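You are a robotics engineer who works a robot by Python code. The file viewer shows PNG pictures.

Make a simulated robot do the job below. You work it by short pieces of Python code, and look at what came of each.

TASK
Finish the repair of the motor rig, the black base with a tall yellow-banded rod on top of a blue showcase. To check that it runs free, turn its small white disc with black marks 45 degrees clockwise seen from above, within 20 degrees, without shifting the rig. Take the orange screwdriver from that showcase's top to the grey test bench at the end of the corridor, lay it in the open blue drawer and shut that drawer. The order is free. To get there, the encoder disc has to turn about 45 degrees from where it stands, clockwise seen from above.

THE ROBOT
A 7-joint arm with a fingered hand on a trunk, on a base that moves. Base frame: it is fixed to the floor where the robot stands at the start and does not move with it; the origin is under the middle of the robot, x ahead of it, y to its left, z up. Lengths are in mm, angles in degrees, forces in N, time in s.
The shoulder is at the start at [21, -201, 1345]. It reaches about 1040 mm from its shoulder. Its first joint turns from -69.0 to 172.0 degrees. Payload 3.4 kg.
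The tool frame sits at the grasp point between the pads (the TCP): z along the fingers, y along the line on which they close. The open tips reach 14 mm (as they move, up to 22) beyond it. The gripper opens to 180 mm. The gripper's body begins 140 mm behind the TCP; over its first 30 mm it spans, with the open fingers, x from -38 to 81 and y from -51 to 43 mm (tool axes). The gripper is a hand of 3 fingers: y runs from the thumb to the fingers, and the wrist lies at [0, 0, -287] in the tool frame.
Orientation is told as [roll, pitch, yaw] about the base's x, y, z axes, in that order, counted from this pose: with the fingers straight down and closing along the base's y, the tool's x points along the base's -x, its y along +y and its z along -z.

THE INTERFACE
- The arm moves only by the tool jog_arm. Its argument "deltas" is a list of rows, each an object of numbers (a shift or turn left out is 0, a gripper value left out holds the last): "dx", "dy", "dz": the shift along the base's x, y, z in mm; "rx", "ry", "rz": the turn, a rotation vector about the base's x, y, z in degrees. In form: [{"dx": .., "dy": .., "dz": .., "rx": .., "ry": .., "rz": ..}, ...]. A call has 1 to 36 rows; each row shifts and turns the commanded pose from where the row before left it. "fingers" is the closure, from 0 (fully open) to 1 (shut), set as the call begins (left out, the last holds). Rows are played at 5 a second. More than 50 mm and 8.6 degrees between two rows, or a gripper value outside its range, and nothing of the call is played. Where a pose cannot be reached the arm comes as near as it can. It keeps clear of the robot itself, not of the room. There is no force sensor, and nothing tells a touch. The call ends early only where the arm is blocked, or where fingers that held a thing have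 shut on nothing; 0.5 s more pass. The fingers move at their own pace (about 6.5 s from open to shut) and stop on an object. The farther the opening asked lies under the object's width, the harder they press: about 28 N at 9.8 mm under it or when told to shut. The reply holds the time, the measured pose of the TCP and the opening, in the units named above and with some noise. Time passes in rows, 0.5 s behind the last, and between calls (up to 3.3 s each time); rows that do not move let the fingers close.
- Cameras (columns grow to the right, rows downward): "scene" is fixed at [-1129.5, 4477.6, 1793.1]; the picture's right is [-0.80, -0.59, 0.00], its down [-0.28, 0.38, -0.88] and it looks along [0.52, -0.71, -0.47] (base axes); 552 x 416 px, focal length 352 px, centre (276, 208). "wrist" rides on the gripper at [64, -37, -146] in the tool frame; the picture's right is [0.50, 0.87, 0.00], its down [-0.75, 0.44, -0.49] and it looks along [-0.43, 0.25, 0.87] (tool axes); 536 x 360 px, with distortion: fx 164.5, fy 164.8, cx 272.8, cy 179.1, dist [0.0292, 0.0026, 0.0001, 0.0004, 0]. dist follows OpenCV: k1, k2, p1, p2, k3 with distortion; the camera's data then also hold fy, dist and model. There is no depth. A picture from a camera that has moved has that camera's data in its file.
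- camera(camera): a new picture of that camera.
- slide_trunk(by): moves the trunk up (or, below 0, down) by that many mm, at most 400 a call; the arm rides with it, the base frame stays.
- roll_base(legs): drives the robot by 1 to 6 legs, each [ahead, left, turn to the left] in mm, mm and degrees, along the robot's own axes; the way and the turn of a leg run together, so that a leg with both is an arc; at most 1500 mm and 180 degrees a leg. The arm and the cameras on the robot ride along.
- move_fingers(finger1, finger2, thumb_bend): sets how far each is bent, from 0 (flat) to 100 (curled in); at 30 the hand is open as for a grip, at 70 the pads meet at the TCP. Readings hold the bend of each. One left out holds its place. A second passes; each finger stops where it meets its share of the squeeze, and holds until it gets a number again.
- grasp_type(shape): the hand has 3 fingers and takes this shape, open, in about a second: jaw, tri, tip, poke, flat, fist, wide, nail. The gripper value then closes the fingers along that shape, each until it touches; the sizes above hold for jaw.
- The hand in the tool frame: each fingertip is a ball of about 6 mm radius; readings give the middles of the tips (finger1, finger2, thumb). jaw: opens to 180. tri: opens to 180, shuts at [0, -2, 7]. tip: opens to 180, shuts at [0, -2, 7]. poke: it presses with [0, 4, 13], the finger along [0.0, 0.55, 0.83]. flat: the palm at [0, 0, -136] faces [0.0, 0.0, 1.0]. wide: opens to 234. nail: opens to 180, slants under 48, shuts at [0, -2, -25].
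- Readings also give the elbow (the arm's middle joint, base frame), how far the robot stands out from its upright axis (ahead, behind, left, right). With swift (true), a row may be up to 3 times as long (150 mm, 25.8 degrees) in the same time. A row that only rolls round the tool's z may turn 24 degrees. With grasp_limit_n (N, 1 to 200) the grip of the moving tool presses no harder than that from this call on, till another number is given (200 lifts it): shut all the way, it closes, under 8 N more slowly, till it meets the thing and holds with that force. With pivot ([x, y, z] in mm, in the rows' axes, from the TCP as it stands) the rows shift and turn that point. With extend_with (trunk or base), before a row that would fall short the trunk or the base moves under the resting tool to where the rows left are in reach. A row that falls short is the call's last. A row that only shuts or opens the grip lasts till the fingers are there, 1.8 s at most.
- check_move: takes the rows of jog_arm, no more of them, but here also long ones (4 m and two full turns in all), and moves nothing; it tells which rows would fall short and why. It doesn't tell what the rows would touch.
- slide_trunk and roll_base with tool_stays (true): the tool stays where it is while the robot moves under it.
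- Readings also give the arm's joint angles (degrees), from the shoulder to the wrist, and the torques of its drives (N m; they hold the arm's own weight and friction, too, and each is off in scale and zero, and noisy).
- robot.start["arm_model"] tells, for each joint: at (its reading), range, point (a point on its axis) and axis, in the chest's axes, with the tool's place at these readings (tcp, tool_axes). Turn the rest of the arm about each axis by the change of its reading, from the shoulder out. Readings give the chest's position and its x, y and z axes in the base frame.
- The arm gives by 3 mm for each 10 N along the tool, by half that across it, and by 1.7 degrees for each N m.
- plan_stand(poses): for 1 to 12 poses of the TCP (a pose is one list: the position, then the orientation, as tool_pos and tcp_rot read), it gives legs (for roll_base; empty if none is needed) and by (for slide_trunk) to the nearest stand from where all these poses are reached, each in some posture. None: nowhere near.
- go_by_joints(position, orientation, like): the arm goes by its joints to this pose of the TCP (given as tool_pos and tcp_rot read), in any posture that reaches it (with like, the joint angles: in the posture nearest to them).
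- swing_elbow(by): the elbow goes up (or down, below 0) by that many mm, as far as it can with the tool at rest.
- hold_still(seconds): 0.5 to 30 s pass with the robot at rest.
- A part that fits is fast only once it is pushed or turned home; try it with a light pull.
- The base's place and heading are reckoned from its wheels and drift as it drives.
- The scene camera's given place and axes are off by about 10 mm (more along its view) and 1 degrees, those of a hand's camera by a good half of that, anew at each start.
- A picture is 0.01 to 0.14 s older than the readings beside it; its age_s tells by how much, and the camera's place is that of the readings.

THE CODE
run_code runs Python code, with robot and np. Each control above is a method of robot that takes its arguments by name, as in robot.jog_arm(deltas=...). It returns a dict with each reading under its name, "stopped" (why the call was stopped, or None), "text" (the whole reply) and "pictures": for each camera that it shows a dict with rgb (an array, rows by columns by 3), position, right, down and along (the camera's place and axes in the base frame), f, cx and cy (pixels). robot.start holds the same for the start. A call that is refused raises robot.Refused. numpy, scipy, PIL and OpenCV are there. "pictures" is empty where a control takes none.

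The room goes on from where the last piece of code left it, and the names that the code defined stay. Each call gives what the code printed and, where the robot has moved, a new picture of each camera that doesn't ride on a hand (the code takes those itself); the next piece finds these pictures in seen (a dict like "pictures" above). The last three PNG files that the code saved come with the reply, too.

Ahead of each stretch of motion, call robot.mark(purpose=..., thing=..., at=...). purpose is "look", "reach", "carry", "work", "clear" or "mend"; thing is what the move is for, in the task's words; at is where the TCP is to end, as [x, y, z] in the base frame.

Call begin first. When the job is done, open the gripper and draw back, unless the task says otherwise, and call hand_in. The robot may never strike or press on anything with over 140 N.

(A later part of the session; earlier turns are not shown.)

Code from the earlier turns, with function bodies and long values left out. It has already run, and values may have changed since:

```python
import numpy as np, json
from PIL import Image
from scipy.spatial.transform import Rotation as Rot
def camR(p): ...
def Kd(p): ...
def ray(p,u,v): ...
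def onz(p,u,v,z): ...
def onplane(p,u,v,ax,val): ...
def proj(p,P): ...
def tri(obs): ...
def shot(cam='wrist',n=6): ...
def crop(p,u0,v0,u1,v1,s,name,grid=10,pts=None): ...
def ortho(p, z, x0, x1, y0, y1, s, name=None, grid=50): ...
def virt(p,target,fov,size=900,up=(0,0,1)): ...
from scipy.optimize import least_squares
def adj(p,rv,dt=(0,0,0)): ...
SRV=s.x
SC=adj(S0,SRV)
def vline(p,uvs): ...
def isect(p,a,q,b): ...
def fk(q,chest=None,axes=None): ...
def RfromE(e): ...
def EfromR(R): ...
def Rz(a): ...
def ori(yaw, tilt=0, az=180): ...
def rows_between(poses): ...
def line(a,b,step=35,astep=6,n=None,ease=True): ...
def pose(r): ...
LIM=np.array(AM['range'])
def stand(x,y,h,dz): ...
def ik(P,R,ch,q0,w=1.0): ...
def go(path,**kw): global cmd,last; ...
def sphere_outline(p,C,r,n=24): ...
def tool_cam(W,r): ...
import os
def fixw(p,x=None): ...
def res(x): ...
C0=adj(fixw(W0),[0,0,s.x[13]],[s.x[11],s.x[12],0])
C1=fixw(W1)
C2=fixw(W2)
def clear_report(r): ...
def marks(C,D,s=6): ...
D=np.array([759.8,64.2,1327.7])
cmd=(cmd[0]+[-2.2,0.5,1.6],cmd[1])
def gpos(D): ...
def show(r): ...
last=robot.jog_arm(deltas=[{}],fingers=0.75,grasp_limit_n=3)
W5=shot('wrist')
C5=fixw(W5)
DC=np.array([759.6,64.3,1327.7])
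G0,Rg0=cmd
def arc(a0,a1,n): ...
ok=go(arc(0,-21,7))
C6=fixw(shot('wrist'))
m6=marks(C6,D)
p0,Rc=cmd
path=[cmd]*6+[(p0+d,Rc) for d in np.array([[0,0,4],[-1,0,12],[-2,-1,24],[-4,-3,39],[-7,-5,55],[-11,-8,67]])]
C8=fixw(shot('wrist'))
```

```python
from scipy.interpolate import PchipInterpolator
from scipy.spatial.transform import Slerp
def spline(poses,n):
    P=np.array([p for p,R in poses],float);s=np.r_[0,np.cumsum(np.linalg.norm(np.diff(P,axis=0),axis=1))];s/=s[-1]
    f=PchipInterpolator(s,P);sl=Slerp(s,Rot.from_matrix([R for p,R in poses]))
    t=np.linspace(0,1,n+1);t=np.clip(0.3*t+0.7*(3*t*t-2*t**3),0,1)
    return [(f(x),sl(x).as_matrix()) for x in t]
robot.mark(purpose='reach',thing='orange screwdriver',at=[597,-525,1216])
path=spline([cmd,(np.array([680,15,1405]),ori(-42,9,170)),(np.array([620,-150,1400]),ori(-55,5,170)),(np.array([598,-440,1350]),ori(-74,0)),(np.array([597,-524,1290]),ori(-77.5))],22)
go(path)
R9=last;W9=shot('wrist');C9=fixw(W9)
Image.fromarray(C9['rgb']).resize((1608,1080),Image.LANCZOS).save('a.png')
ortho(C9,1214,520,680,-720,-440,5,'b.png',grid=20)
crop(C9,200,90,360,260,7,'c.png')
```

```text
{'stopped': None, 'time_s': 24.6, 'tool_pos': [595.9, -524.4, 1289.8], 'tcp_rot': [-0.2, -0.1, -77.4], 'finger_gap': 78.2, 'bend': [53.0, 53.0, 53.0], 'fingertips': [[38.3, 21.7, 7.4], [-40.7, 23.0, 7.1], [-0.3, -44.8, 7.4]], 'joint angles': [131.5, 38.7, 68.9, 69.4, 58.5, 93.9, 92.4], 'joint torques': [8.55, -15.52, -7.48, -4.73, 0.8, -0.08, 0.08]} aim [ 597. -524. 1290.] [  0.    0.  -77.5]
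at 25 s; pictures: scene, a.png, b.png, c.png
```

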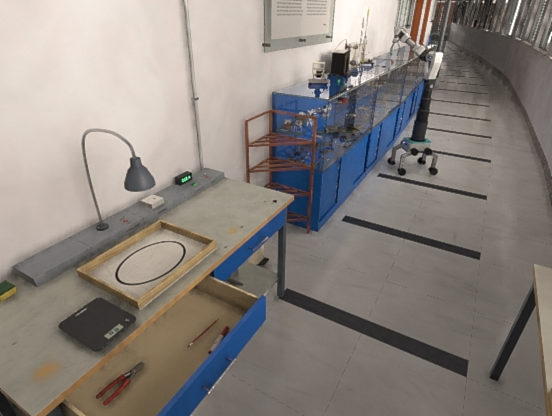

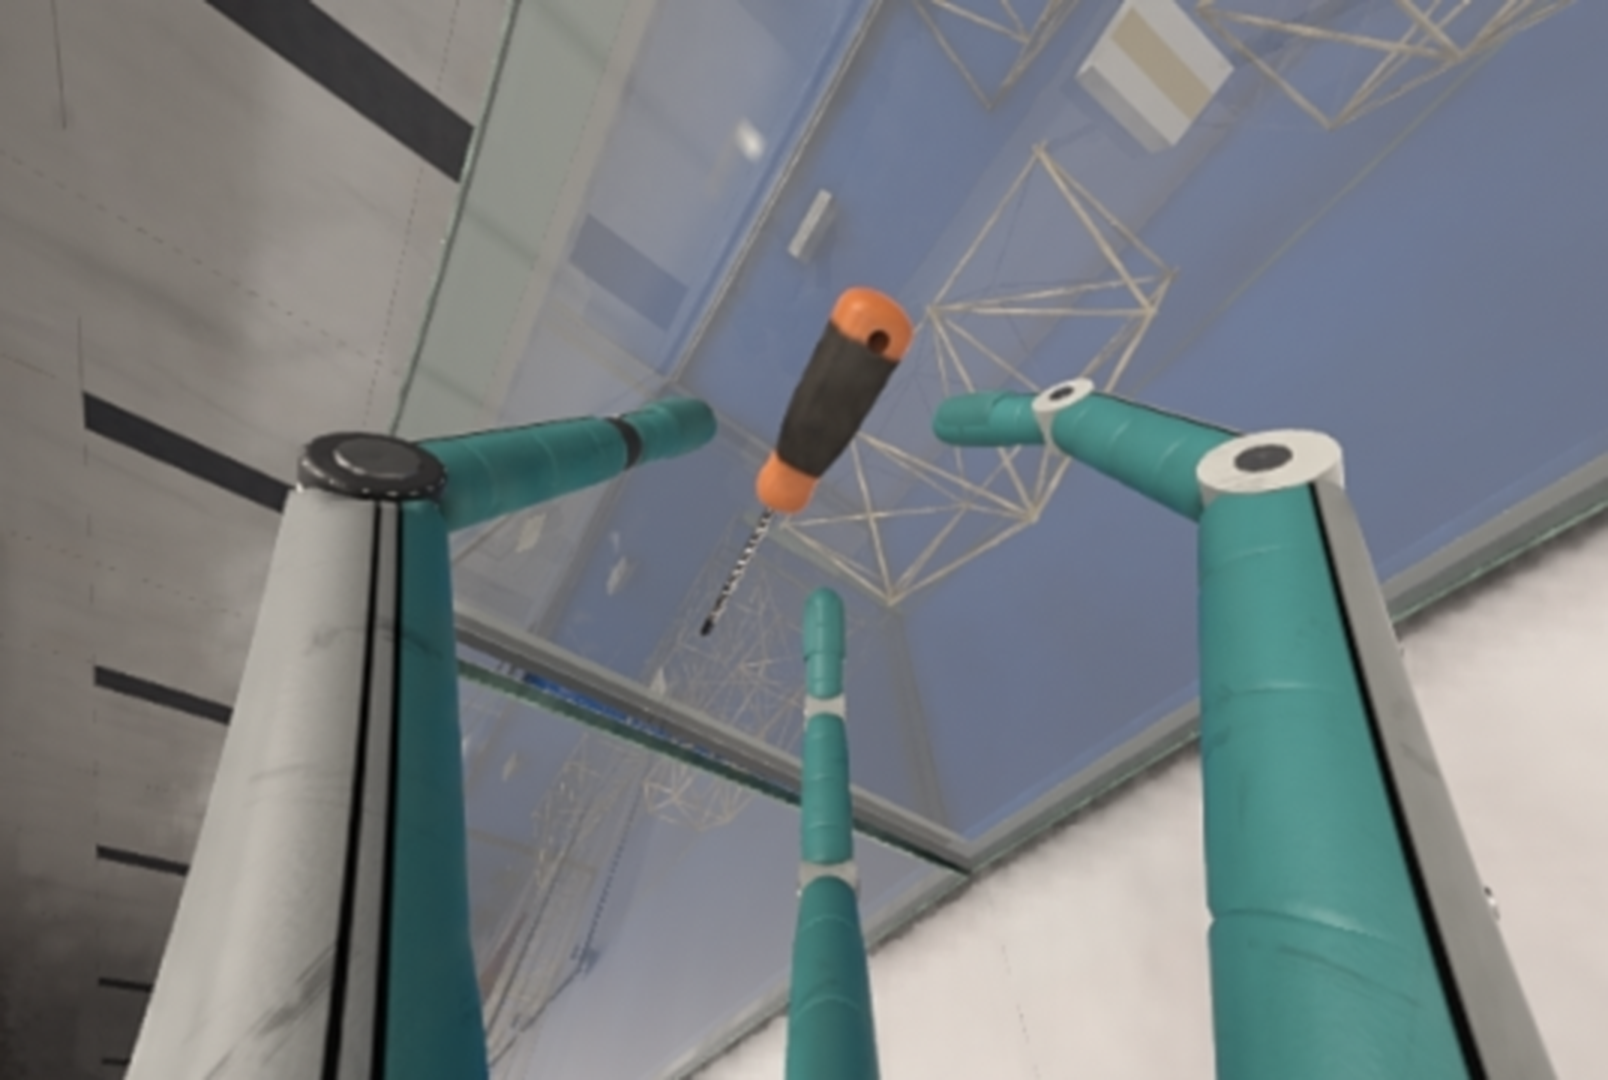

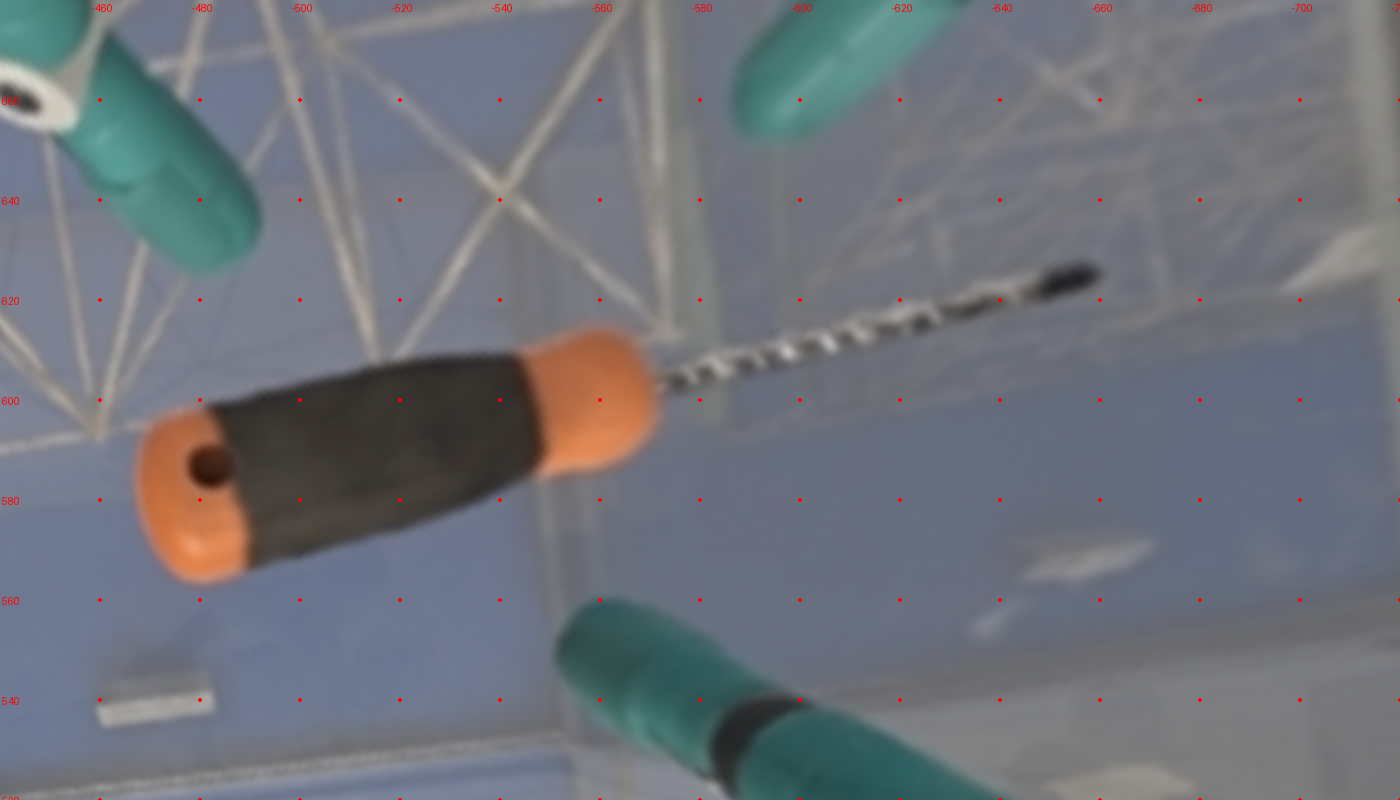

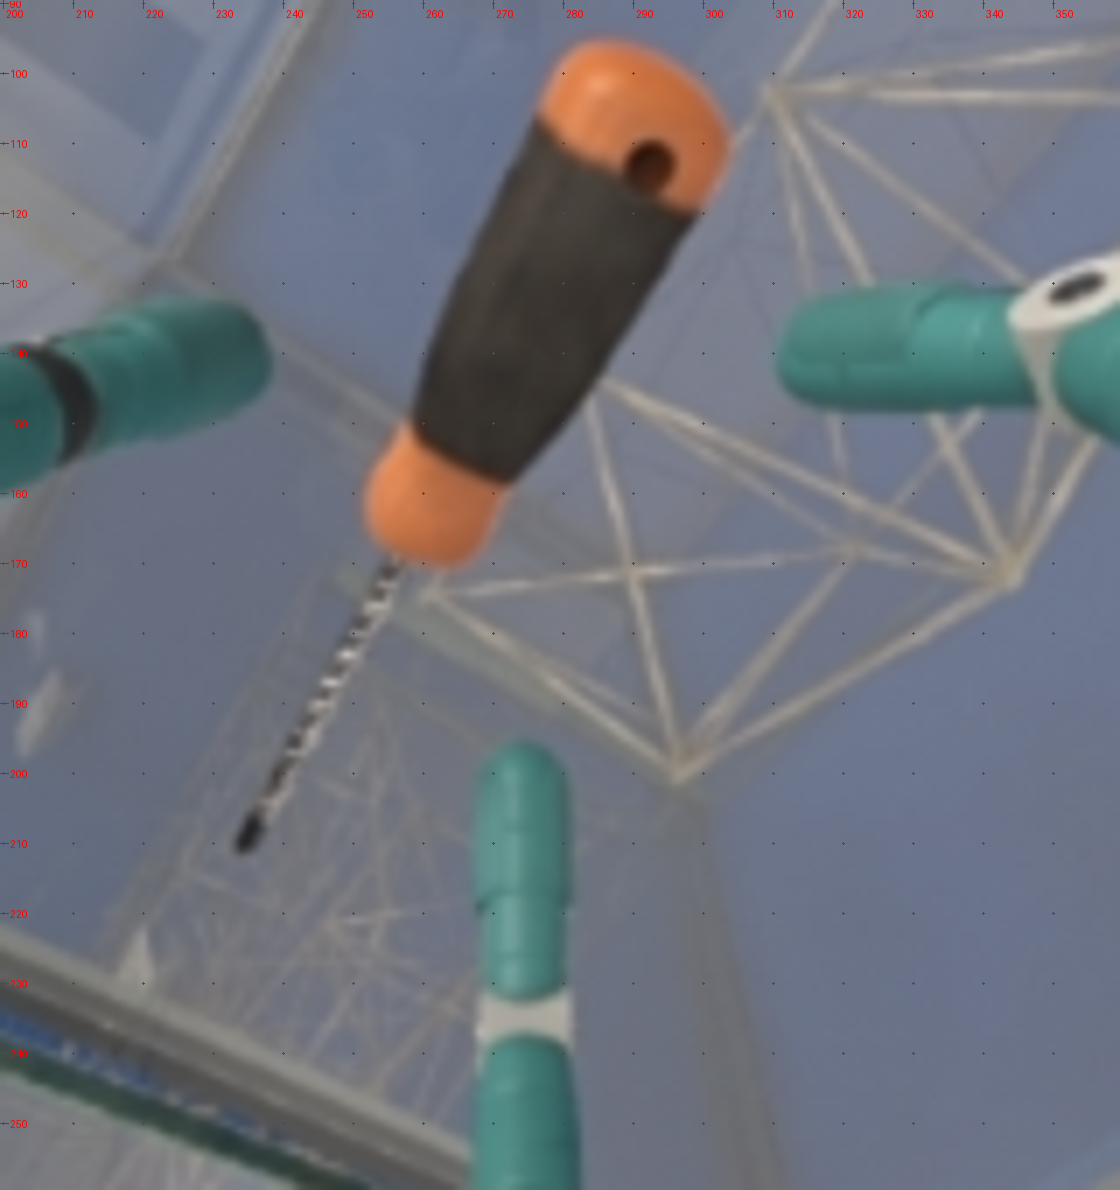

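```python
for n,a,b in[('hole',(234,196.5),(292.3,113.5)),('tip',(169,175),(235.2,208.7)),('collar',(207,185.5),(260.7,161.5)),('butt',(236,193),(290.3,106.5)),('truss',(218,213.3),(343.8,172)),('truss2',(186,191.7),(296.5,200.3)),('truss3',(250,171.5),(309.7,102.7))]:
    print(n,tri([(C0,*a),(C9,*b)]))
# front edge of the glass from three views
def edge(C,uvs,z): 
    P=np.array([onz(C,*uv,z) for uv in uvs]);k=np.polyfit(P[:,1],P[:,0],1);return np.polyval(k,[-550,-350]).round(1)
for z in(1190,1200,1210):
    print(z,edge(C0,[(190,113),(300,162),(405,206)],z),edge(C1,[(304.5,0),(342,135),(372,240)],z),edge(C9,[(173,0),(154,62),(131,140)],z))
```

```text
hole (array([ 584.472, -482.635, 1228.975]), [array([0.374, 0.077]), array([-0.492,  0.849])])
tip (array([ 629.3  , -665.955, 1198.949]), [array([ 0.181, -0.078]), array([-0.007,  0.266])])
collar (array([ 601.571, -561.46 , 1208.973]), [array([ 0.686, -0.106]), array([-0.3  ,  1.194])])
butt (array([ 579.256, -480.244, 1217.029]), [array([0.74 , 0.187]), array([-1.006,  1.672])])
truss (array([ 760.217, -493.358, 1129.735]), [array([ 0.486, -0.04 ]), array([-0.363,  0.781])])
truss2 (array([ 787.818, -639.883, 1056.51 ]), [array([ 0.408, -0.171]), array([-0.017,  0.554])])
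truss3 (array([ 653.513, -440.504,  914.288]), [array([0.577, 0.224]), array([-0.688,  0.918])])
1190 [433.  413.1] [430.2 408.1] [429.1 407.4]
1200 [429.8 409.9] [432.8 410.7] [434.3 412.7]
1210 [426.6 406.7] [435.4 413.2] [439.6 417.9]
at 25 s; pictures: none, as the robot has not moved
```

```python
ok=go(line(cmd,(np.array([598,-519.2,1214.]),ori(-75)),n=6))
if ok:
    last=robot.jog_arm(deltas=[{}],fingers=1.0,grasp_limit_n=14);show(last)
C10=fixw(shot('wrist'))
crop(C10,200,90,360,260,6,'c.png')
```

```text
{'stopped': None, 'time_s': 26.4, 'tool_pos': [596.4, -519.3, 1213.6], 'tcp_rot': [-0.5, 0.0, -75.3], 'finger_gap': 78.2, 'bend': [53.0, 53.0, 53.0], 'fingertips': [[38.3, 21.7, 7.4], [-39.2, 21.9, 7.1], [-0.3, -44.8, 7.4]], 'joint angles': [127.1, 38.1, 77.5, 77.4, 59.7, 85.1, 88.1], 'joint torques': [9.55, -13.24, -7.39, -4.63, 0.67, 0.13, 0.11]} aim [ 598.  -519.2 1214. ] [  0.   0. -75.]
{'stopped': None, 'time_s': 29.5, 'tool_pos': [597.3, -518.9, 1213.1], 'tcp_rot': [-0.6, 0.1, -75.3], 'finger_gap': 35.3, 'bend': [65.0, 65.0, 62.0], 'fingertips': [[14.5, 11.7, 5.0], [-14.4, 11.9, 6.0], [-0.6, -22.1, 6.5]], 'joint angles': [127.0, 38.2, 77.5, 77.3, 59.6, 85.1, 88.1], 'joint torques': [9.82, -14.22, -8.15, -5.11, 0.81, 0.07, 0.12]}
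at 29 s; pictures: scene, c.png
```

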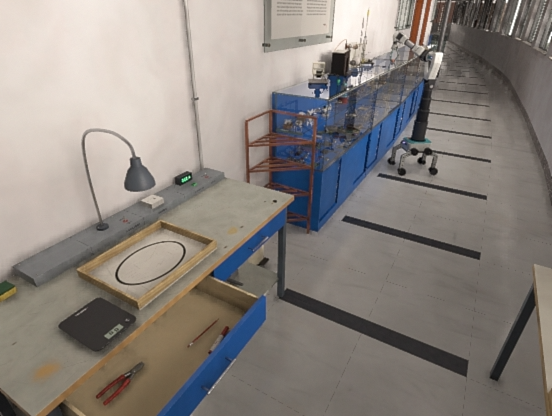

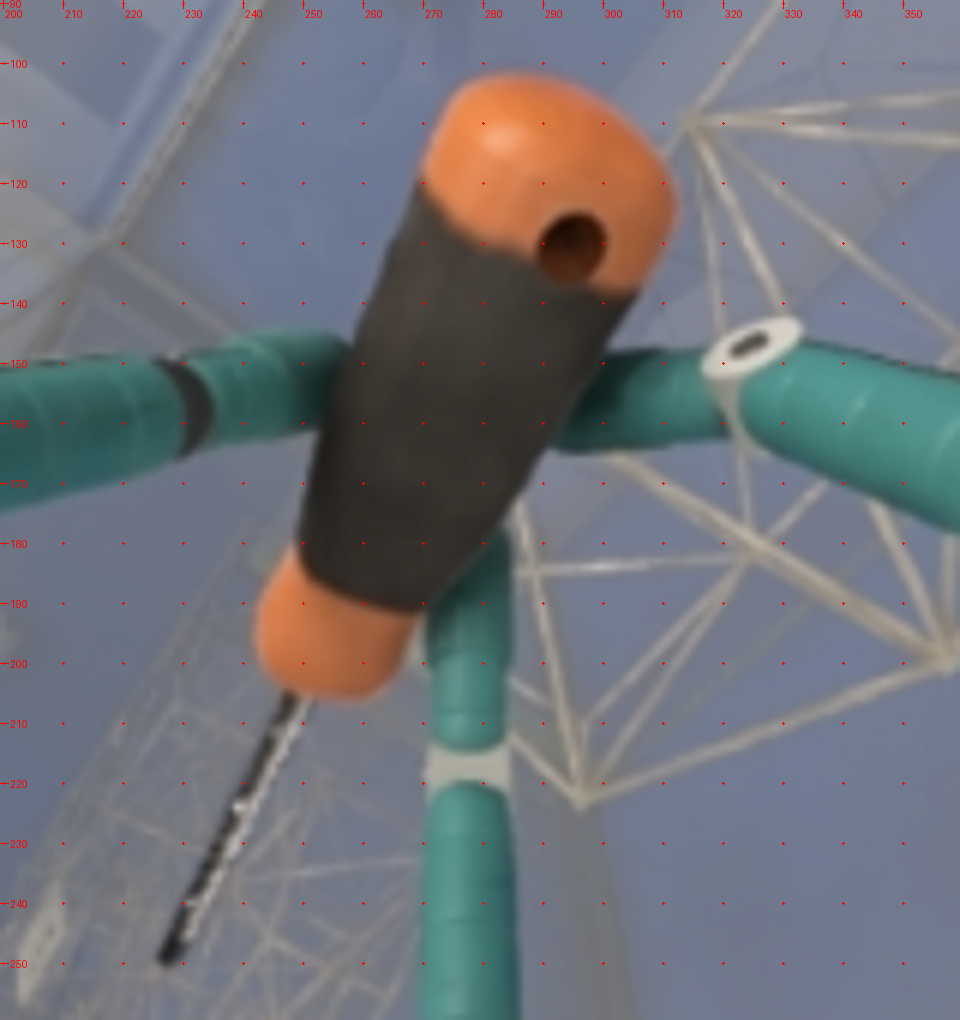

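```python
a=onz(SC,346,215.7,0);b=onz(SC,380,172.5,0);c=onz(SC,286.5,288.7,0);print(a,b,c,np.degrees(np.arctan2(*(c-b)[[1,0]])))
for z in(800,):
    e=onz(SC,34,415,z)-onz(SC,293.3,195.3,z);print('bench edge',np.degrees(np.arctan2(e[1],e[0])))
    e=onz(SC,156,415,z)-onz(SC,261,294,z);print('drawer edge',np.degrees(np.arctan2(e[1],e[0])))
    e=onz(SC,211,275.5,z)-onz(SC,257,296,z);print('drawer side',np.degrees(np.arctan2(e[1],e[0])))
TH=5.7
def rotcam(p,th):
    q=dict(p)
    for k in('position','right','down','along'): q[k]=Rz(-th)@np.array(p[k])
    return q
SU=rotcam(SC,TH)
leg=onz(SU,281.5,298,0);print('leg',leg,onz(SU,284,294,0),onz(SU,277,296,0))
for du in(0,-20):
  for n,uv in[('top corner',(293.3,195.3)),('top corner low',(293.3,199.5)),('closed drawer bottom far',(285.8,222.5)),('closed drawer top near',(213,269)),('closed near bottom',(223,281)),('side wall top',(211,275.5)),('near side wall top',(62,400)),('floor/side',(196,287))]:
    print(du,n,onplane(SU,*uv,0,leg[0]+du).round())
crop(SC,180,180,310,340,8,'a.png')
crop(SC,20,320,250,416,7,'b.png')
print('other table',onz(SU,494,380,0),onz(SU,534,264,750),onz(SU,548,416,750),'rack',onz(SU,308,233,0),'case',onz(SU,317,231,0))
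```

```text
[  71.463 1593.591    0.   ] [207.211 345.052  -0.   ] [ -49.299 2824.961    0.   ] 95.9053890267783
bench edge 95.87221937184265
drawer edge 96.27388120117864
drawer side 4.936142443436364
leg [ 215.886 2918.628    0.   ] [ 220.31 2873.97    0.  ] [ 253.598 2917.661    0.   ]
0 top corner [ 216. 2794.  770.]
0 top corner low [ 216. 2792.  739.]
0 closed drawer bottom far [ 216. 2885.  616.]
0 closed drawer top near [ 216. 3595.  737.]
0 closed near bottom [ 216. 3532.  617.]
0 side wall top [ 216. 3613.  711.]
0 near side wall top [ 216. 4327.  733.]
0 floor/side [ 216. 3715.  719.]
-20 top corner [ 196. 2834.  793.]
-20 top corner low [ 196. 2832.  763.]
-20 closed drawer bottom far [ 196. 2923.  642.]
-20 closed drawer top near [ 196. 3617.  760.]
-20 closed near bottom [ 196. 3555.  643.]
-20 side wall top [ 196. 3634.  735.]
-20 near side wall top [ 196. 4333.  757.]
-20 floor/side [ 196. 3734.  743.]
other table [-1122.08   2869.127     0.   ] [-1080.22   2793.715   750.   ] [-1079.988  3630.393   750.   ] rack [ 419.592 2060.264    0.   ] case [ 362.314 1986.298    0.   ]
at 29 s; pictures: a.png, b.png
```

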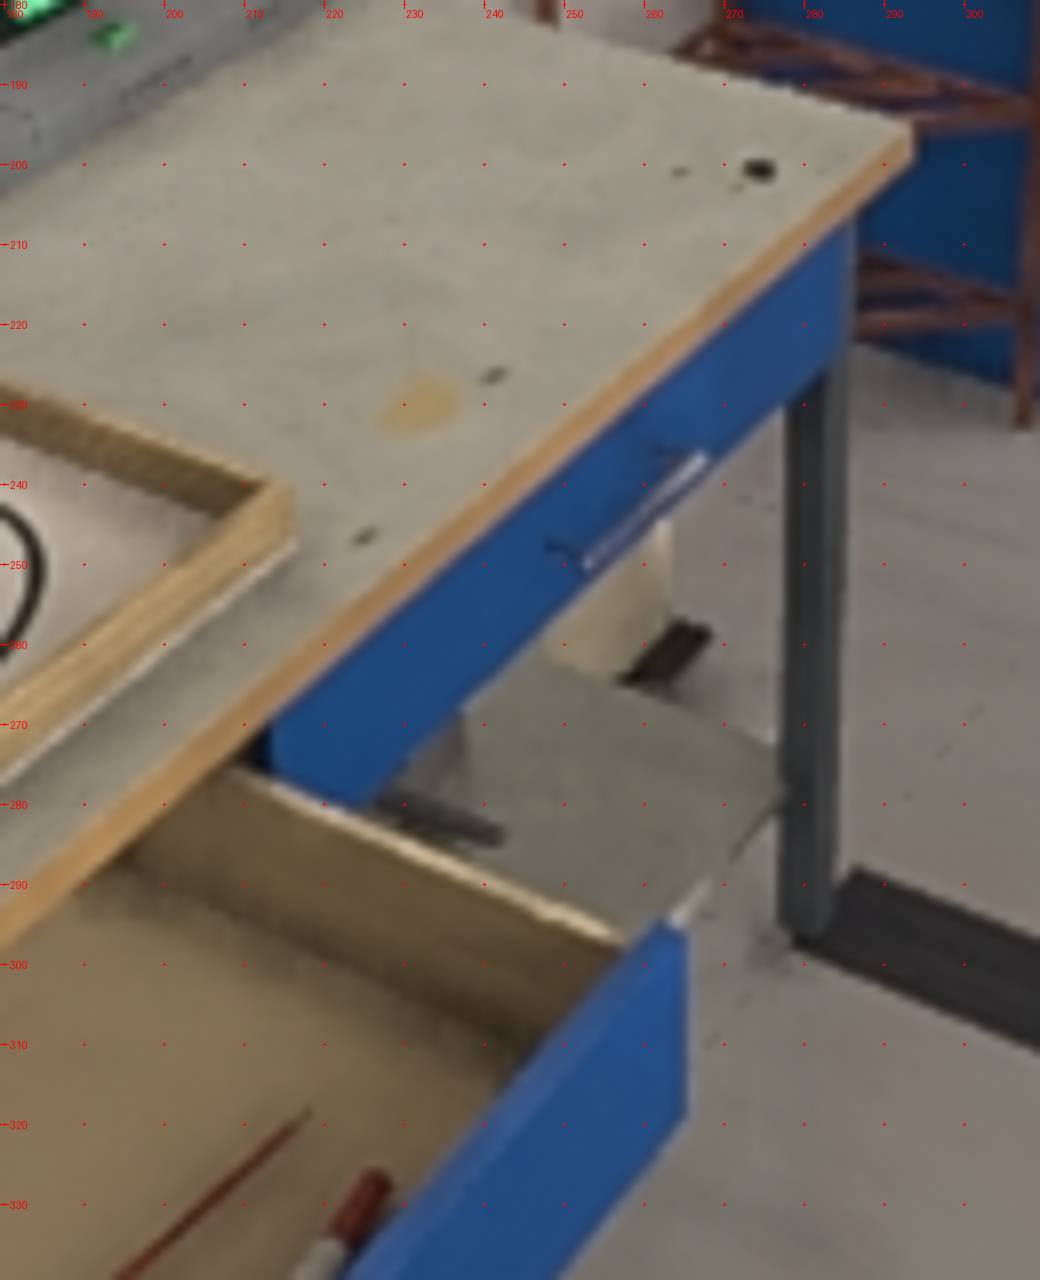

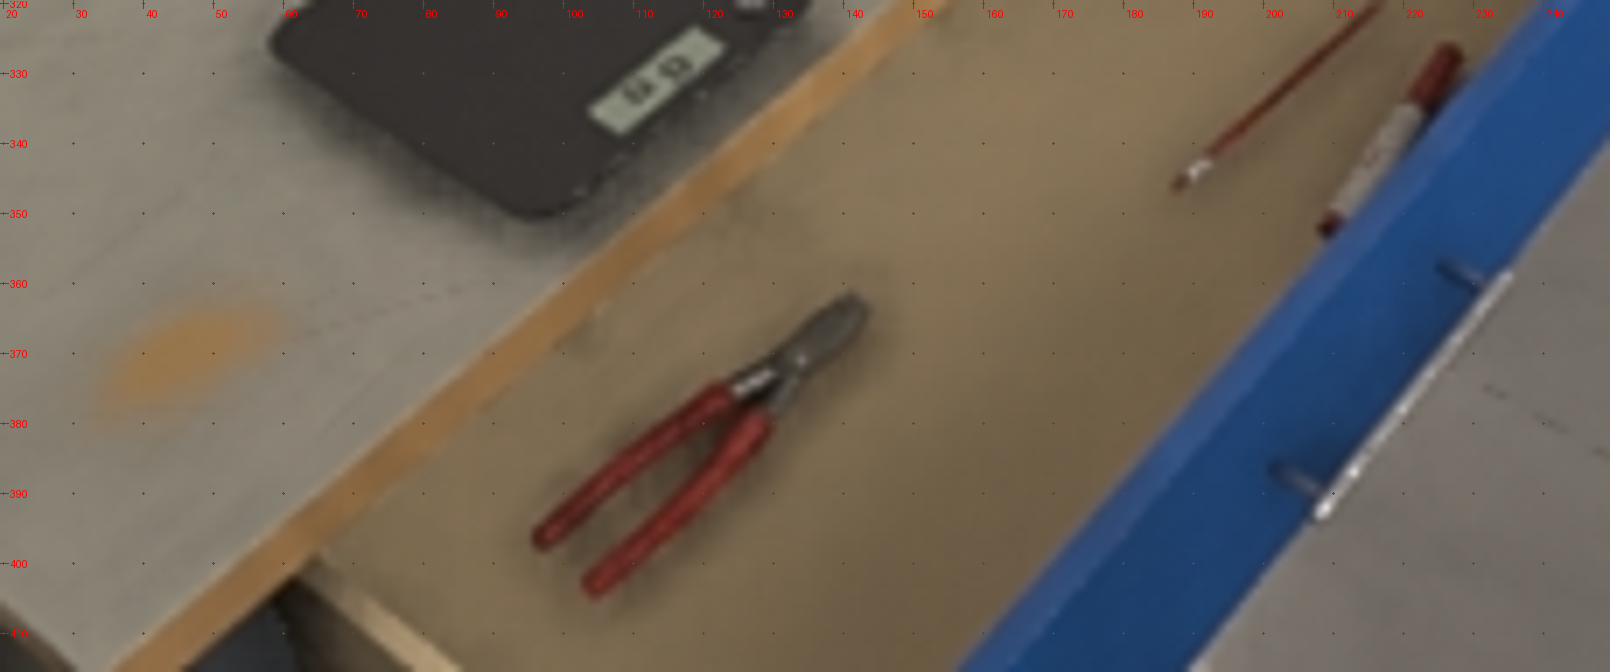

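```python
for n,uv,z in[('front top far outer',(265.3,295.7),760),('front top far inner',(262,294.3),760),('front top near inner',(156,415),760),('front bottom far',(265.3,319),642),('front bottom near',(189,415),642),('handle a',(235,359),700),('handle b',(208.3,393),700),('post a',(225.5,357.5),700),('post b',(201.5,386),700),('pencil',(218,318.5),658),('pencil',(187,346.5),658),('marker',(227,326),662),('marker',(209,352.5),662),('pliers',(142.5,362.5),660),('pliers',(96,397.5),660),('pliers',(104,404),660),('edge',(34,415),797),('edge',(293,195),797),('side',(211,275.5),745),('side floor',(196,287),655),('side floor',(246,310),655),('near side',(62,400),745)]:
    print(n,onz(SU,*uv,z).round())
lb=onz(SU,102,226,850);print('lamp',lb,onplane(SU,139,185,1,lb[1]),onplane(SU,95,129,1,lb[1]))
ortho(SU,658,-250,450,3500,4450,1.3,'a.png')
def U(u,v,z=0): return Rz(TH)@np.array([u,v,z],float)
q10=np.array(last['joint angles'])
for st in[(-480,3950,45,-350),(-480,3950,45,-440),(-450,4150,5.7,-400),(-470,3900,95.7,-400),(-500,3900,60,-400),(-470,3800,95.7,-400)]:
    b=U(st[0],st[1]);S=stand(b[0],b[1],st[2],st[3]);q=q10.copy();print(st)
    for P,R in[(U(50,3980,900),ori(TH-90)),(U(50,3980,672),ori(TH-90)),(U(-200,3980,850),ori(TH-90)),(U(-200,3980,700),ori(TH-90)),(U(160,3980,700),ori(TH-90))]:
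        q,e=ik(P,R,S,q);print('  ',q.round(0),round(e,1),(Rz(-TH)@fk(q,*S)[2][3]).round(0))
```

```text
front top far outer [ -99. 3640.  760.]
front top far inner [ -83. 3640.  760.]
front top near inner [ -84. 4222.  760.]
front bottom far [-107. 3654.  642.]
front bottom near [-109. 4128.  642.]
handle a [-141. 3915.  700.]
handle b [-142. 4064.  700.]
post a [-108. 3927.  700.]
post b [-107. 4056.  700.]
pencil [  58. 3766.  658.]
pencil [  72. 3939.  658.]
marker [  -2. 3782.  662.]
marker [ -21. 3919.  662.]
pliers [ 161. 4076.  660.]
pliers [ 189. 4248.  660.]
pliers [ 147. 4249.  660.]
edge [ 188. 4407.  797.]
edge [ 196. 2838.  797.]
side [ 187. 3643.  745.]
side floor [ 269. 3664.  655.]
side floor [ -15. 3664.  655.]
near side [ 206. 4330.  745.]
lamp [ 802.775 3720.832  850.   ] [ 457.382 3720.832 1161.621] [ 663.022 3720.832 1362.687]
(-480, 3950, 45, -350)
   [157. -23. 134. 120.  36.  64. 160.] 0.0 [-290. 4012. 1320.]
   [136. -16. 147. 132.  71.  35. 137.] 0.0 [-172. 4056. 1243.]
   [170. -23. 147. 144.  32.  59. 163.] 98.8 [-350. 3970. 1345.]
   [146. -23. 147. 144.  54.  50. 147.] 126.0 [-246. 4055. 1279.]
   [126. -14. 133. 111.  62.  51. 145.] 0.0 [-130. 4066. 1197.]
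(-480, 3950, 45, -440)
   [162. -23. 130. 110.  30.  77. 165.] 0.0 [-311. 3993. 1243.]
   [146. -20. 141. 130.  53.  45. 149.] 0.0 [-226. 4039. 1195.]
   [170. -23. 146. 132.  25.  73. 170.] 131.7 [-350. 3969. 1256.]
   [168. -23. 147. 144.  33.  57. 163.] 105.5 [-340. 3978. 1251.]
   [133. -16. 128. 109.  53.  60. 151.] 0.0 [-163. 4055. 1146.]
(-450, 4150, 5.7, -400)
   [157. -23. 147. 101.  34.  77. 143.] 29.5 [-262. 4083. 1267.]
   [135. -23. 147. 112.  55.  57. 126.] 57.7 [-152. 4083. 1180.]
   [170. -23. 147. 138.  29.  63. 128.] 103.3 [-337. 4083. 1295.]
   [158. -23. 147. 144.  42.  52. 117.] 101.2 [-265. 4083. 1269.]
   [130. -23. 147.  91.  48.  60. 143.] 13.4 [-133. 4083. 1155.]
(-470, 3900, 95.7, -400)
   [126.   3.  54. 132.  42.  87. 125.] 0.0 [-226. 4222. 1185.]
   [170.  20.  90. 144.  32.  19. 149.] 4.7 [-105. 3985. 1289.]
   [170. -23.  84. 144.   4.  72. 172.] 104.2 [-390. 3985. 1306.]
   [170.  12.  94. 144.   8.  44. 172.] 165.6 [-159. 3991. 1308.]
   [142.  23.  88. 129.  59.  48. 129.] 0.0 [ -87. 4135. 1212.]
(-500, 3900, 60, -400)
   [149. -23. 111. 117.  39.  76. 157.] 0.0 [-307. 4035. 1252.]
   [141.  -8. 134. 132.  59.  38. 146.] 0.0 [-196. 4030. 1228.]
   [170. -23. 138. 142.  29.  63. 172.] 96.8 [-378. 3948. 1297.]
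   [158. -23. 147. 144.  40.  50. 172.] 93.9 [-338. 4011. 1268.]
   [129.  -5. 121. 112.  58.  56. 149.] 0.0 [-148. 4058. 1173.]
(-470, 3800, 95.7, -400)
   [124.  -6.  64. 128.  47.  89. 141.] 0.0 [-282. 4136. 1170.]
   [116.   1.  98. 144.  81.  65. 129.] 0.0 [-229. 4172. 1105.]
   [163. -23.  99. 144.  22.  71. 172.] 99.1 [-390. 3937. 1293.]
   [136. -23. 115. 144.  49.  64. 172.] 126.7 [-392. 4088. 1196.]
   [136.  17.  98. 124.  59.  51. 143.] 0.0 [-125. 4075. 1199.]
at 29 s; pictures: a.png
```

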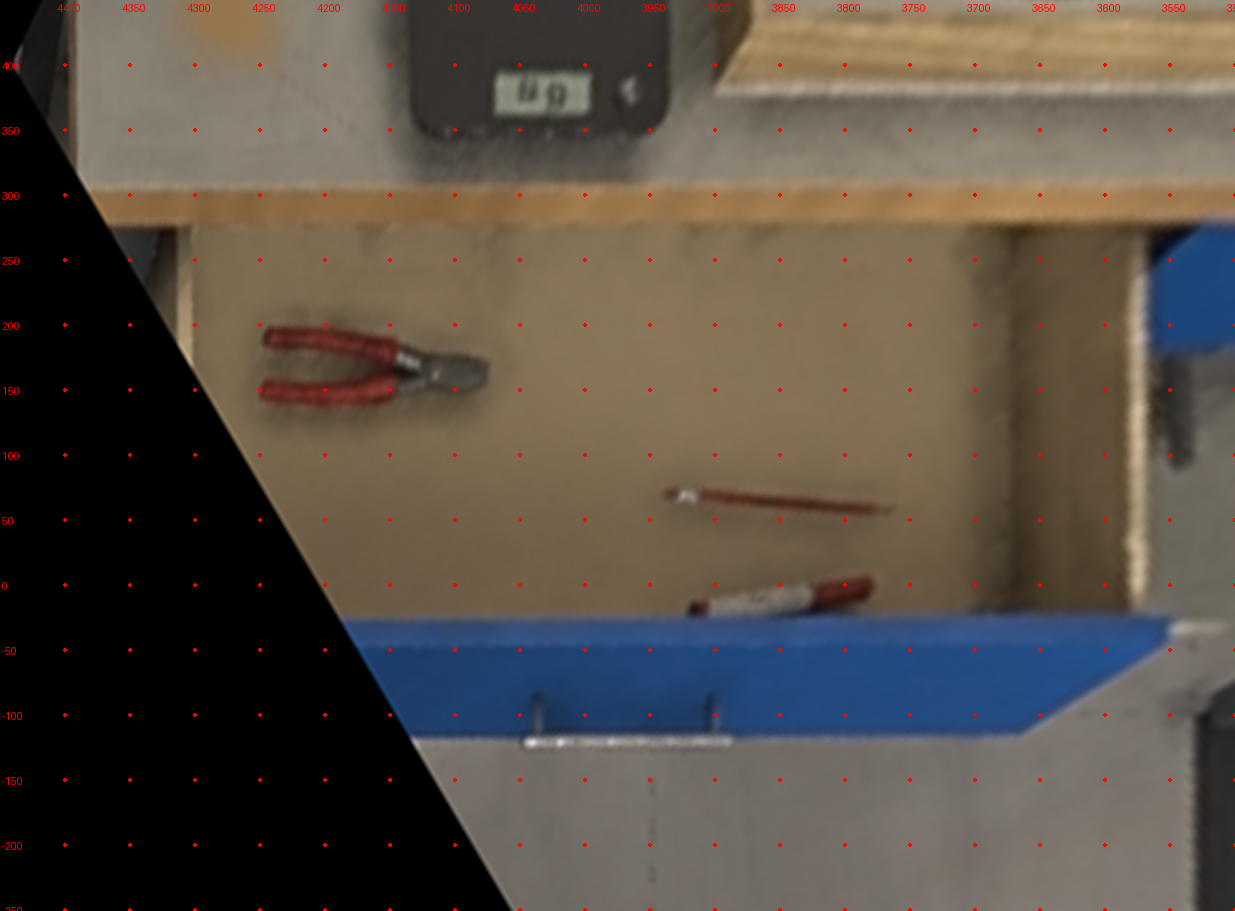

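```python
def ik2(P,R,ch,q0):
    def f(q):
        p,T,_=fk(q,*ch);m=np.minimum(q-LIM[:,0],LIM[:,1]-q)
        return np.r_[p-P,300*Rot.from_matrix(T@R.T).as_rotvec(),0.05*(q-q0),0.15*np.maximum(0,22-m)]
    s=least_squares(f,q0,method='lm',max_nfev=200)
    return s.x,np.linalg.norm(s.fun[:6])
Sn=stand(-67.8,10.9,40.2,0)
def rel(a,l,z,b=(-67.8,10.9,40.2)): return Rz(b[2])@np.array([a,l,z],float)+[b[0],b[1],0]
carry=(rel(380,-430,1320),ori(-85))
qc=q10.copy()
for P,R in line(cmd,carry,n=4): qc,e=ik2(P,R,Sn,qc)
print('carry',carry[0],qc.round(),e)
out=[]
for u0 in(-480,-580):
 for v0 in(3500,3650):
  for h in(65,80,95.7):
   for dz in(-200,-330):
    b=U(u0,v0);S=stand(b[0],b[1],h,dz);q=qc.copy();mm=99;qs=[]
    Rp=ori(-70,45,TH+180+20)
    key=[(rel(380,-430,1320+dz,(b[0],b[1],h)),ori(-85-40.2+h)),(U(40,4130,850),ori(-70)),(U(40,4130,672),ori(-70)),(U(20,4100,830),ori(-70)),(U(-190,3850,760),Rp),(U(-110,3850,700),Rp),(U(190,3850,700),Rp)]
    for a_,b_ in zip(key[:-1],key[1:]):
        for P,R in line(a_,b_,n=2)[1:]:
            q,e=ik2(P,R,S,q);mm=min(mm,np.minimum(q-LIM[:,0],LIM[:,1]-q).min()-e,abs(q[5]))
        qs.append(q.round())
    out.append((mm,(u0,v0,h,dz),qs))
out.sort(key=lambda x:-x[0])
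for o in out: print(round(o[0],1),o[1])
for o in out[:3]: print(o[1]);print(np.array(o[2]))
```

```text
carry [ 499.989  -72.258 1320.   ] [123. -24.  80. 115.  53.  97. 119.] 0.10679709252786372
-21.1 (-580, 3650, 65, -330)
-25.9 (-580, 3500, 95.7, -330)
-28.8 (-480, 3500, 95.7, -330)
-29.0 (-580, 3650, 80, -330)
-33.7 (-480, 3500, 80, -330)
-36.4 (-580, 3650, 95.7, -330)
-36.6 (-480, 3650, 95.7, -330)
-38.2 (-580, 3650, 95.7, -200)
-42.8 (-580, 3500, 95.7, -200)
-56.0 (-480, 3500, 95.7, -200)
-58.3 (-580, 3650, 80, -200)
-63.9 (-580, 3500, 80, -330)
-65.9 (-580, 3650, 65, -200)
-69.4 (-480, 3500, 80, -200)
-72.5 (-580, 3500, 80, -200)
-73.6 (-480, 3500, 65, -330)
-75.2 (-480, 3650, 95.7, -200)
-78.4 (-480, 3650, 65, -330)
-81.9 (-480, 3650, 80, -200)
-82.3 (-480, 3500, 65, -200)
-88.6 (-480, 3650, 65, -200)
-101.6 (-580, 3500, 65, -330)
-110.1 (-580, 3500, 65, -200)
-115.0 (-480, 3650, 80, -330)
(-580, 3650, 65, -330)
[[104. -14.  98.  54.  76.  94. 186.]
 [ 89. -16.  97.  58.  87.  83. 183.]
 [100. -22.  91.  70.  83.  96. 176.]
 [ -8. -26. -10. 165. 127. 103. 182.]
 [ -6. -25.  16. 156. 152.  91. 181.]
 [ 37. -12.  60. 117. 162.  83. 152.]]
(-580, 3500, 95.7, -330)
[[102.  21.  87.  37.  82.  97. 197.]
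 [ 86.  18.  94.  44.  91.  85. 194.]
 [ 98.  10.  85.  60.  85.  97. 185.]
 [ 11. -28.  18. 158. 120. 100. 186.]
 [ 12. -27.  43. 151. 142.  89. 184.]
 [ 49.   2.  86. 117. 155.  76. 148.]]
(-480, 3500, 95.7, -330)
[[101.   0.  88.  65.  81.  97. 189.]
 [ 87.  -1.  95.  69.  91.  85. 187.]
 [ 98.  -6.  85.  79.  84.  97. 182.]
 [  2. -26. -12. 156. 100. 108. 200.]
 [ -2. -26.  14. 155. 125.  95. 200.]
 [ 39. -10.  77. 131. 155.  81. 157.]]
at 29 s; pictures: none, as the robot has not moved
```

```python
CA=(300,-540)
carry=(rel(*CA,1320),ori(-40))
qc=q10.copy()
for P,R in line(cmd,carry,n=4): qc,e=ik2(P,R,Sn,qc)
print('carry',carry[0],qc.round(),e)
out=[]
for u0,v0,h in[(-600,3500,95.7),(-600,3600,95.7),(-650,3600,95.7),(-560,3500,95.7),(-500,3480,95.7),(-450,3450,95.7),(-600,3500,110),(-550,3480,110)]:
   for dz in(-330,-420):
    b=U(u0,v0);S=stand(b[0],b[1],h,dz);q=qc.copy();mm=99;qs=[]
    Rp=ori(95.7)
    key=[(rel(*CA,1320+dz,(b[0],b[1],h)),ori(-40-40.2+h)),(U(40,4050,850),Rp),(U(40,4050,672),Rp),(U(20,4050,810),Rp),(U(-260,3990,810),Rp),(U(-260,3990,660),Rp),(U(80,3990,660),Rp)]
    for a_,b_ in zip(key[:-1],key[1:]):
        for P,R in line(a_,b_,n=2)[1:]:
            q,e=ik2(P,R,S,q);mm=min(mm,np.minimum(q-LIM[:,0],LIM[:,1]-q).min()-e,abs(q[5]))
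        qs.append(q.round())
    out.append((mm,(u0,v0,h,dz),qs))
out.sort(key=lambda x:-x[0])
for o in out: print(round(o[0],1),o[1])
for o in out[:4]: print(o[1]);print(np.array(o[2]))
```

```text
carry [ 509.886 -207.913 1320.   ] [130.  -9.  80. 112.  48.  88.  64.] 0.04172901472169204
13.8 (-600, 3500, 110, -330)
11.8 (-600, 3500, 110, -420)
9.6 (-550, 3480, 110, -420)
9.3 (-550, 3480, 110, -330)
7.2 (-650, 3600, 95.7, -420)
6.3 (-650, 3600, 95.7, -330)
5.7 (-600, 3500, 95.7, -420)
4.4 (-600, 3500, 95.7, -330)
2.4 (-600, 3600, 95.7, -420)
1.3 (-560, 3500, 95.7, -420)
-0.2 (-560, 3500, 95.7, -330)
-0.6 (-600, 3600, 95.7, -330)
-3.7 (-500, 3480, 95.7, -420)
-5.2 (-500, 3480, 95.7, -330)
-5.6 (-450, 3450, 95.7, -420)
-6.7 (-450, 3450, 95.7, -330)
(-600, 3500, 110, -330)
[[126.  27. 101.  73.  50.  76.  13.]
 [113.  33. 116.  76.  58.  60.   9.]
 [124.  25. 105.  79.  52.  71.  11.]
 [144.  -7. 124. 124.  46.  49.  21.]
 [125.  -3. 133. 127.  78.  39.   0.]
 [112.  36. 113.  81.  63.  60.  -1.]]
(-600, 3500, 110, -420)
[[131.  27.  95.  64.  47.  86.  16.]
 [121.  29. 108.  76.  53.  67.  11.]
 [130.  23.  98.  73.  48.  80.  15.]
 [149. -11. 118. 118.  37.  61.  27.]
 [141.  -1. 130. 126.  51.  39.  19.]
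 [131.  36. 110.  79.  43.  60.   9.]]
(-550, 3480, 110, -420)
[[130.  20.  97.  70.  47.  85.  18.]
 [120.  23. 110.  82.  55.  66.  12.]
 [129.  17. 100.  78.  49.  79.  17.]
 [151. -13. 125. 117.  36.  61.  36.]
 [141.  -5. 136. 125.  51.  40.  26.]
 [132.  31. 113.  85.  42.  56.  12.]]
(-550, 3480, 110, -330)
[[125.  20. 103.  78.  52.  75.  15.]
 [113.  26. 117.  82.  60.  59.  10.]
 [123.  18. 106.  84.  54.  70.  13.]
 [143. -11. 129. 123.  48.  50.  28.]
 [126.  -8. 138. 126.  76.  39.   9.]
 [115.  30. 115.  87.  62.  56.   1.]]
at 29 s; pictures: none, as the robot has not moved
```

```python
PL=U(40,4050,672)
robot.mark(purpose='carry',thing='orange screwdriver',at=[float(x) for x in PL.round()])
p0,Rc=cmd
path=spline([cmd,(p0+[0,0,45],Rc),(p0+[-25,60,100],ori(-67)),(np.array([500,-230,1330.]),ori(-35))],17)
go(path)
C11=fixw(shot('wrist'))
Image.fromarray(C11['rgb']).resize((1608,1080),Image.LANCZOS).save('a.png');print(last['stands out'],last['elbow'])
```

```text
{'stopped': None, 'time_s': 33.5, 'tool_pos': [499.9, -230.4, 1329.2], 'tcp_rot': [-0.1, 0.1, -35.1], 'finger_gap': 36.2, 'bend': [65.0, 66.0, 61.0], 'fingertips': [[16.2, 7.3, 5.2], [-13.9, 9.1, 5.3], [0.5, -26.1, 5.9]], 'joint angles': [131.6, -8.3, 77.3, 113.0, 45.4, 88.8, 56.4], 'joint torques': [14.6, -4.07, -7.53, -7.22, 0.83, 0.09, 0.13]} aim [ 500. -230. 1330.] [  0.   0. -35.]
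[393.0, 279.0, 270.0, 603.0] [279.8, 72.9, 1601.1]
at 34 s; pictures: scene, a.png
```

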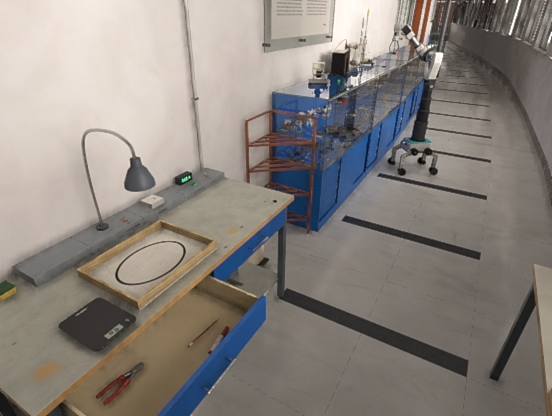

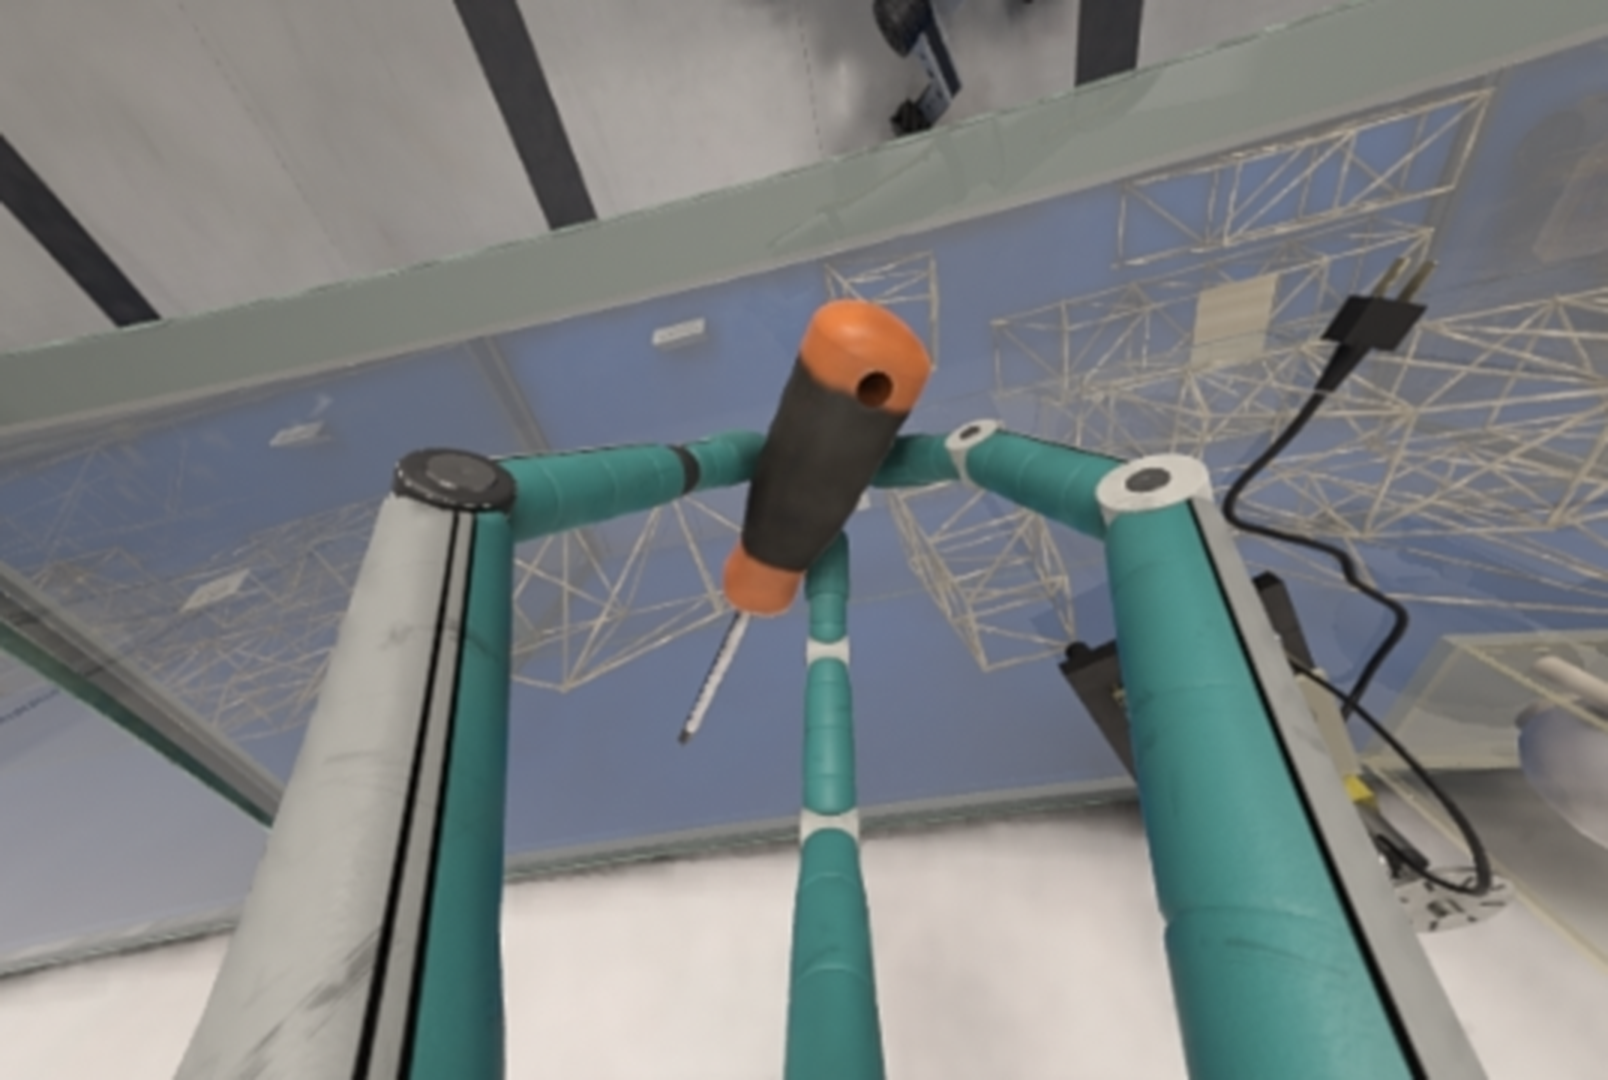

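```python
def leg_to(a,b):
    th=b[2]-a[2];d=Rz(-a[2]-th/2)@np.array([b[0]-a[0],b[1]-a[1],0])/np.sinc(np.radians(th)/2/np.pi);return [round(float(d[0]),1),round(float(d[1]),1),round(float(th),1)]
def sim(a,leg,ptsrel):
    for t in np.linspace(0,1,9):
        th=leg[2]*t;p=np.array([a[0],a[1],0])+Rz(a[2]+th/2)@np.array([leg[0],leg[1],0])*t*np.sinc(np.radians(th)/2/np.pi)
        print([tuple(int(x) for x in (Rz(-TH)@(p+Rz(a[2]+th)@np.array([q[0],q[1],0])))[:2]) for q in ptsrel])
B=last['robot x, y, heading'];P,R=pose(last)
tor=lambda X:Rz(-B[2])@(X-[B[0],B[1],0])
b1=[*U(-590,700)[:2],95.7];l1=leg_to(B,b1);print(l1)
sim(B,l1,[(0,0),tor(P),tor(P-150*R[:,0]),(279,-270),(-279,-270),(-279,270)])
```

```text
[374.6, 812.5, 55.5]
[(-66, 17), (474, -278), (588, -376), (316, -46), (-143, -362), (-449, 82)]
[(-91, 126), (480, -102), (605, -186), (295, 108), (-122, -260), (-479, 144)]
[(-130, 231), (465, 73), (599, 5), (256, 260), (-113, -156), (-517, 202)]
[(-181, 330), (429, 245), (570, 194), (199, 406), (-118, -52), (-562, 255)]
[(-243, 423), (372, 412), (518, 379), (124, 544), (-134, 50), (-612, 302)]
[(-317, 507), (296, 571), (445, 555), (34, 672), (-163, 151), (-668, 342)]
[(-400, 582), (201, 720), (351, 722), (-71, 788), (-204, 247), (-729, 376)]
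[(-491, 647), (88, 856), (237, 876), (-189, 891), (-257, 337), (-793, 402)]
[(-589, 699), (-39, 977), (105, 1015), (-319, 978), (-319, 420), (-859, 420)]
at 34 s; pictures: none, as the robot has not moved
```

```python
b1=[*U(-580,330)[:2],95.7];l1=leg_to(B,b1);print(l1)
sim(B,l1,[(0,0),tor(P),tor(P-150*R[:,0]),(279,-270),(-279,-270),(-279,270)])
last=robot.roll_base(legs=[l1,[1150,0,0],[1150,0,0]]);print(last['text'])
R12=last;S12=adj(shot('scene'),SRV);C12=fixw(shot('wrist'))
B=last['robot x, y, heading'];P,R=pose(last)
_,_,pts=fk(last['joint angles'],last['chest position'],last['chest axes'])
wheels=[rel(a,l,50,B) for a in(-205,205) for l in(-205,205)]
uv=proj(S12,np.vstack([pts,[P+R@np.array(t) for t in last['fingertips']],wheels]))
crop(S12,230,0,552,400,4,'a.png',grid=20,pts=uv)
Image.fromarray(C12['rgb']).resize((1608,1080),Image.LANCZOS).save('b.png')
```

```text
[38.8, 624.1, 55.5]
[(-66, 17), (474, -278), (588, -376), (316, -46), (-143, -362), (-449, 82)]
[(-110, 82), (462, -146), (586, -230), (277, 64), (-141, -305), (-498, 99)]
[(-162, 140), (434, -17), (567, -85), (225, 169), (-145, -247), (-549, 111)]
[(-220, 192), (390, 107), (531, 56), (160, 268), (-157, -190), (-601, 116)]
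[(-284, 237), (332, 226), (478, 192), (84, 358), (-175, -135), (-653, 116)]
[(-353, 273), (259, 337), (408, 321), (-2, 438), (-200, -83), (-705, 108)]
[(-426, 301), (174, 439), (324, 441), (-97, 507), (-231, -34), (-755, 95)]
[(-502, 320), (77, 529), (226, 549), (-200, 564), (-268, 10), (-804, 76)]
[(-579, 329), (-29, 607), (115, 645), (-309, 608), (-309, 50), (-849, 50)]
time_s: 48.0
tool_pos: [-352.6, 2869.2, 1330.6]
tcp_rot: [0.1, -0.1, 21.2]
finger_gap: 37.0
shape: jaw
bend: [65.0, 66.0, 60.0]
fingertips: [[17.4, 9.0, 4.8], [-14.1, 9.9, 4.6], [0.5, -26.1, 5.9]]
joint angles: [131.6, -8.4, 77.3, 113.2, 45.6, 88.6, 56.2]
joint torques: [13.53, -4.2, -7.2, -7.25, 0.93, 0.02, 0.18]
elbow: [-725.9, 2853.3, 1606.4]
trunk travel left (down, up): [-450.0, 92.0]
robot x, y, heading: [-867.1, 2534.7, 96.7]
stands out: [392.0, 280.0, 259.0, 603.0]
chest position: [-861.8, 2536.6, 1345.1]
chest axes: [[-0.1159, 0.9932, -0.0065], [-0.9933, -0.1159, 0.0041], [0.0034, 0.0069, 1.0]]
cut short: leg 1
at 48 s; pictures: scene, a.png, b.png
```

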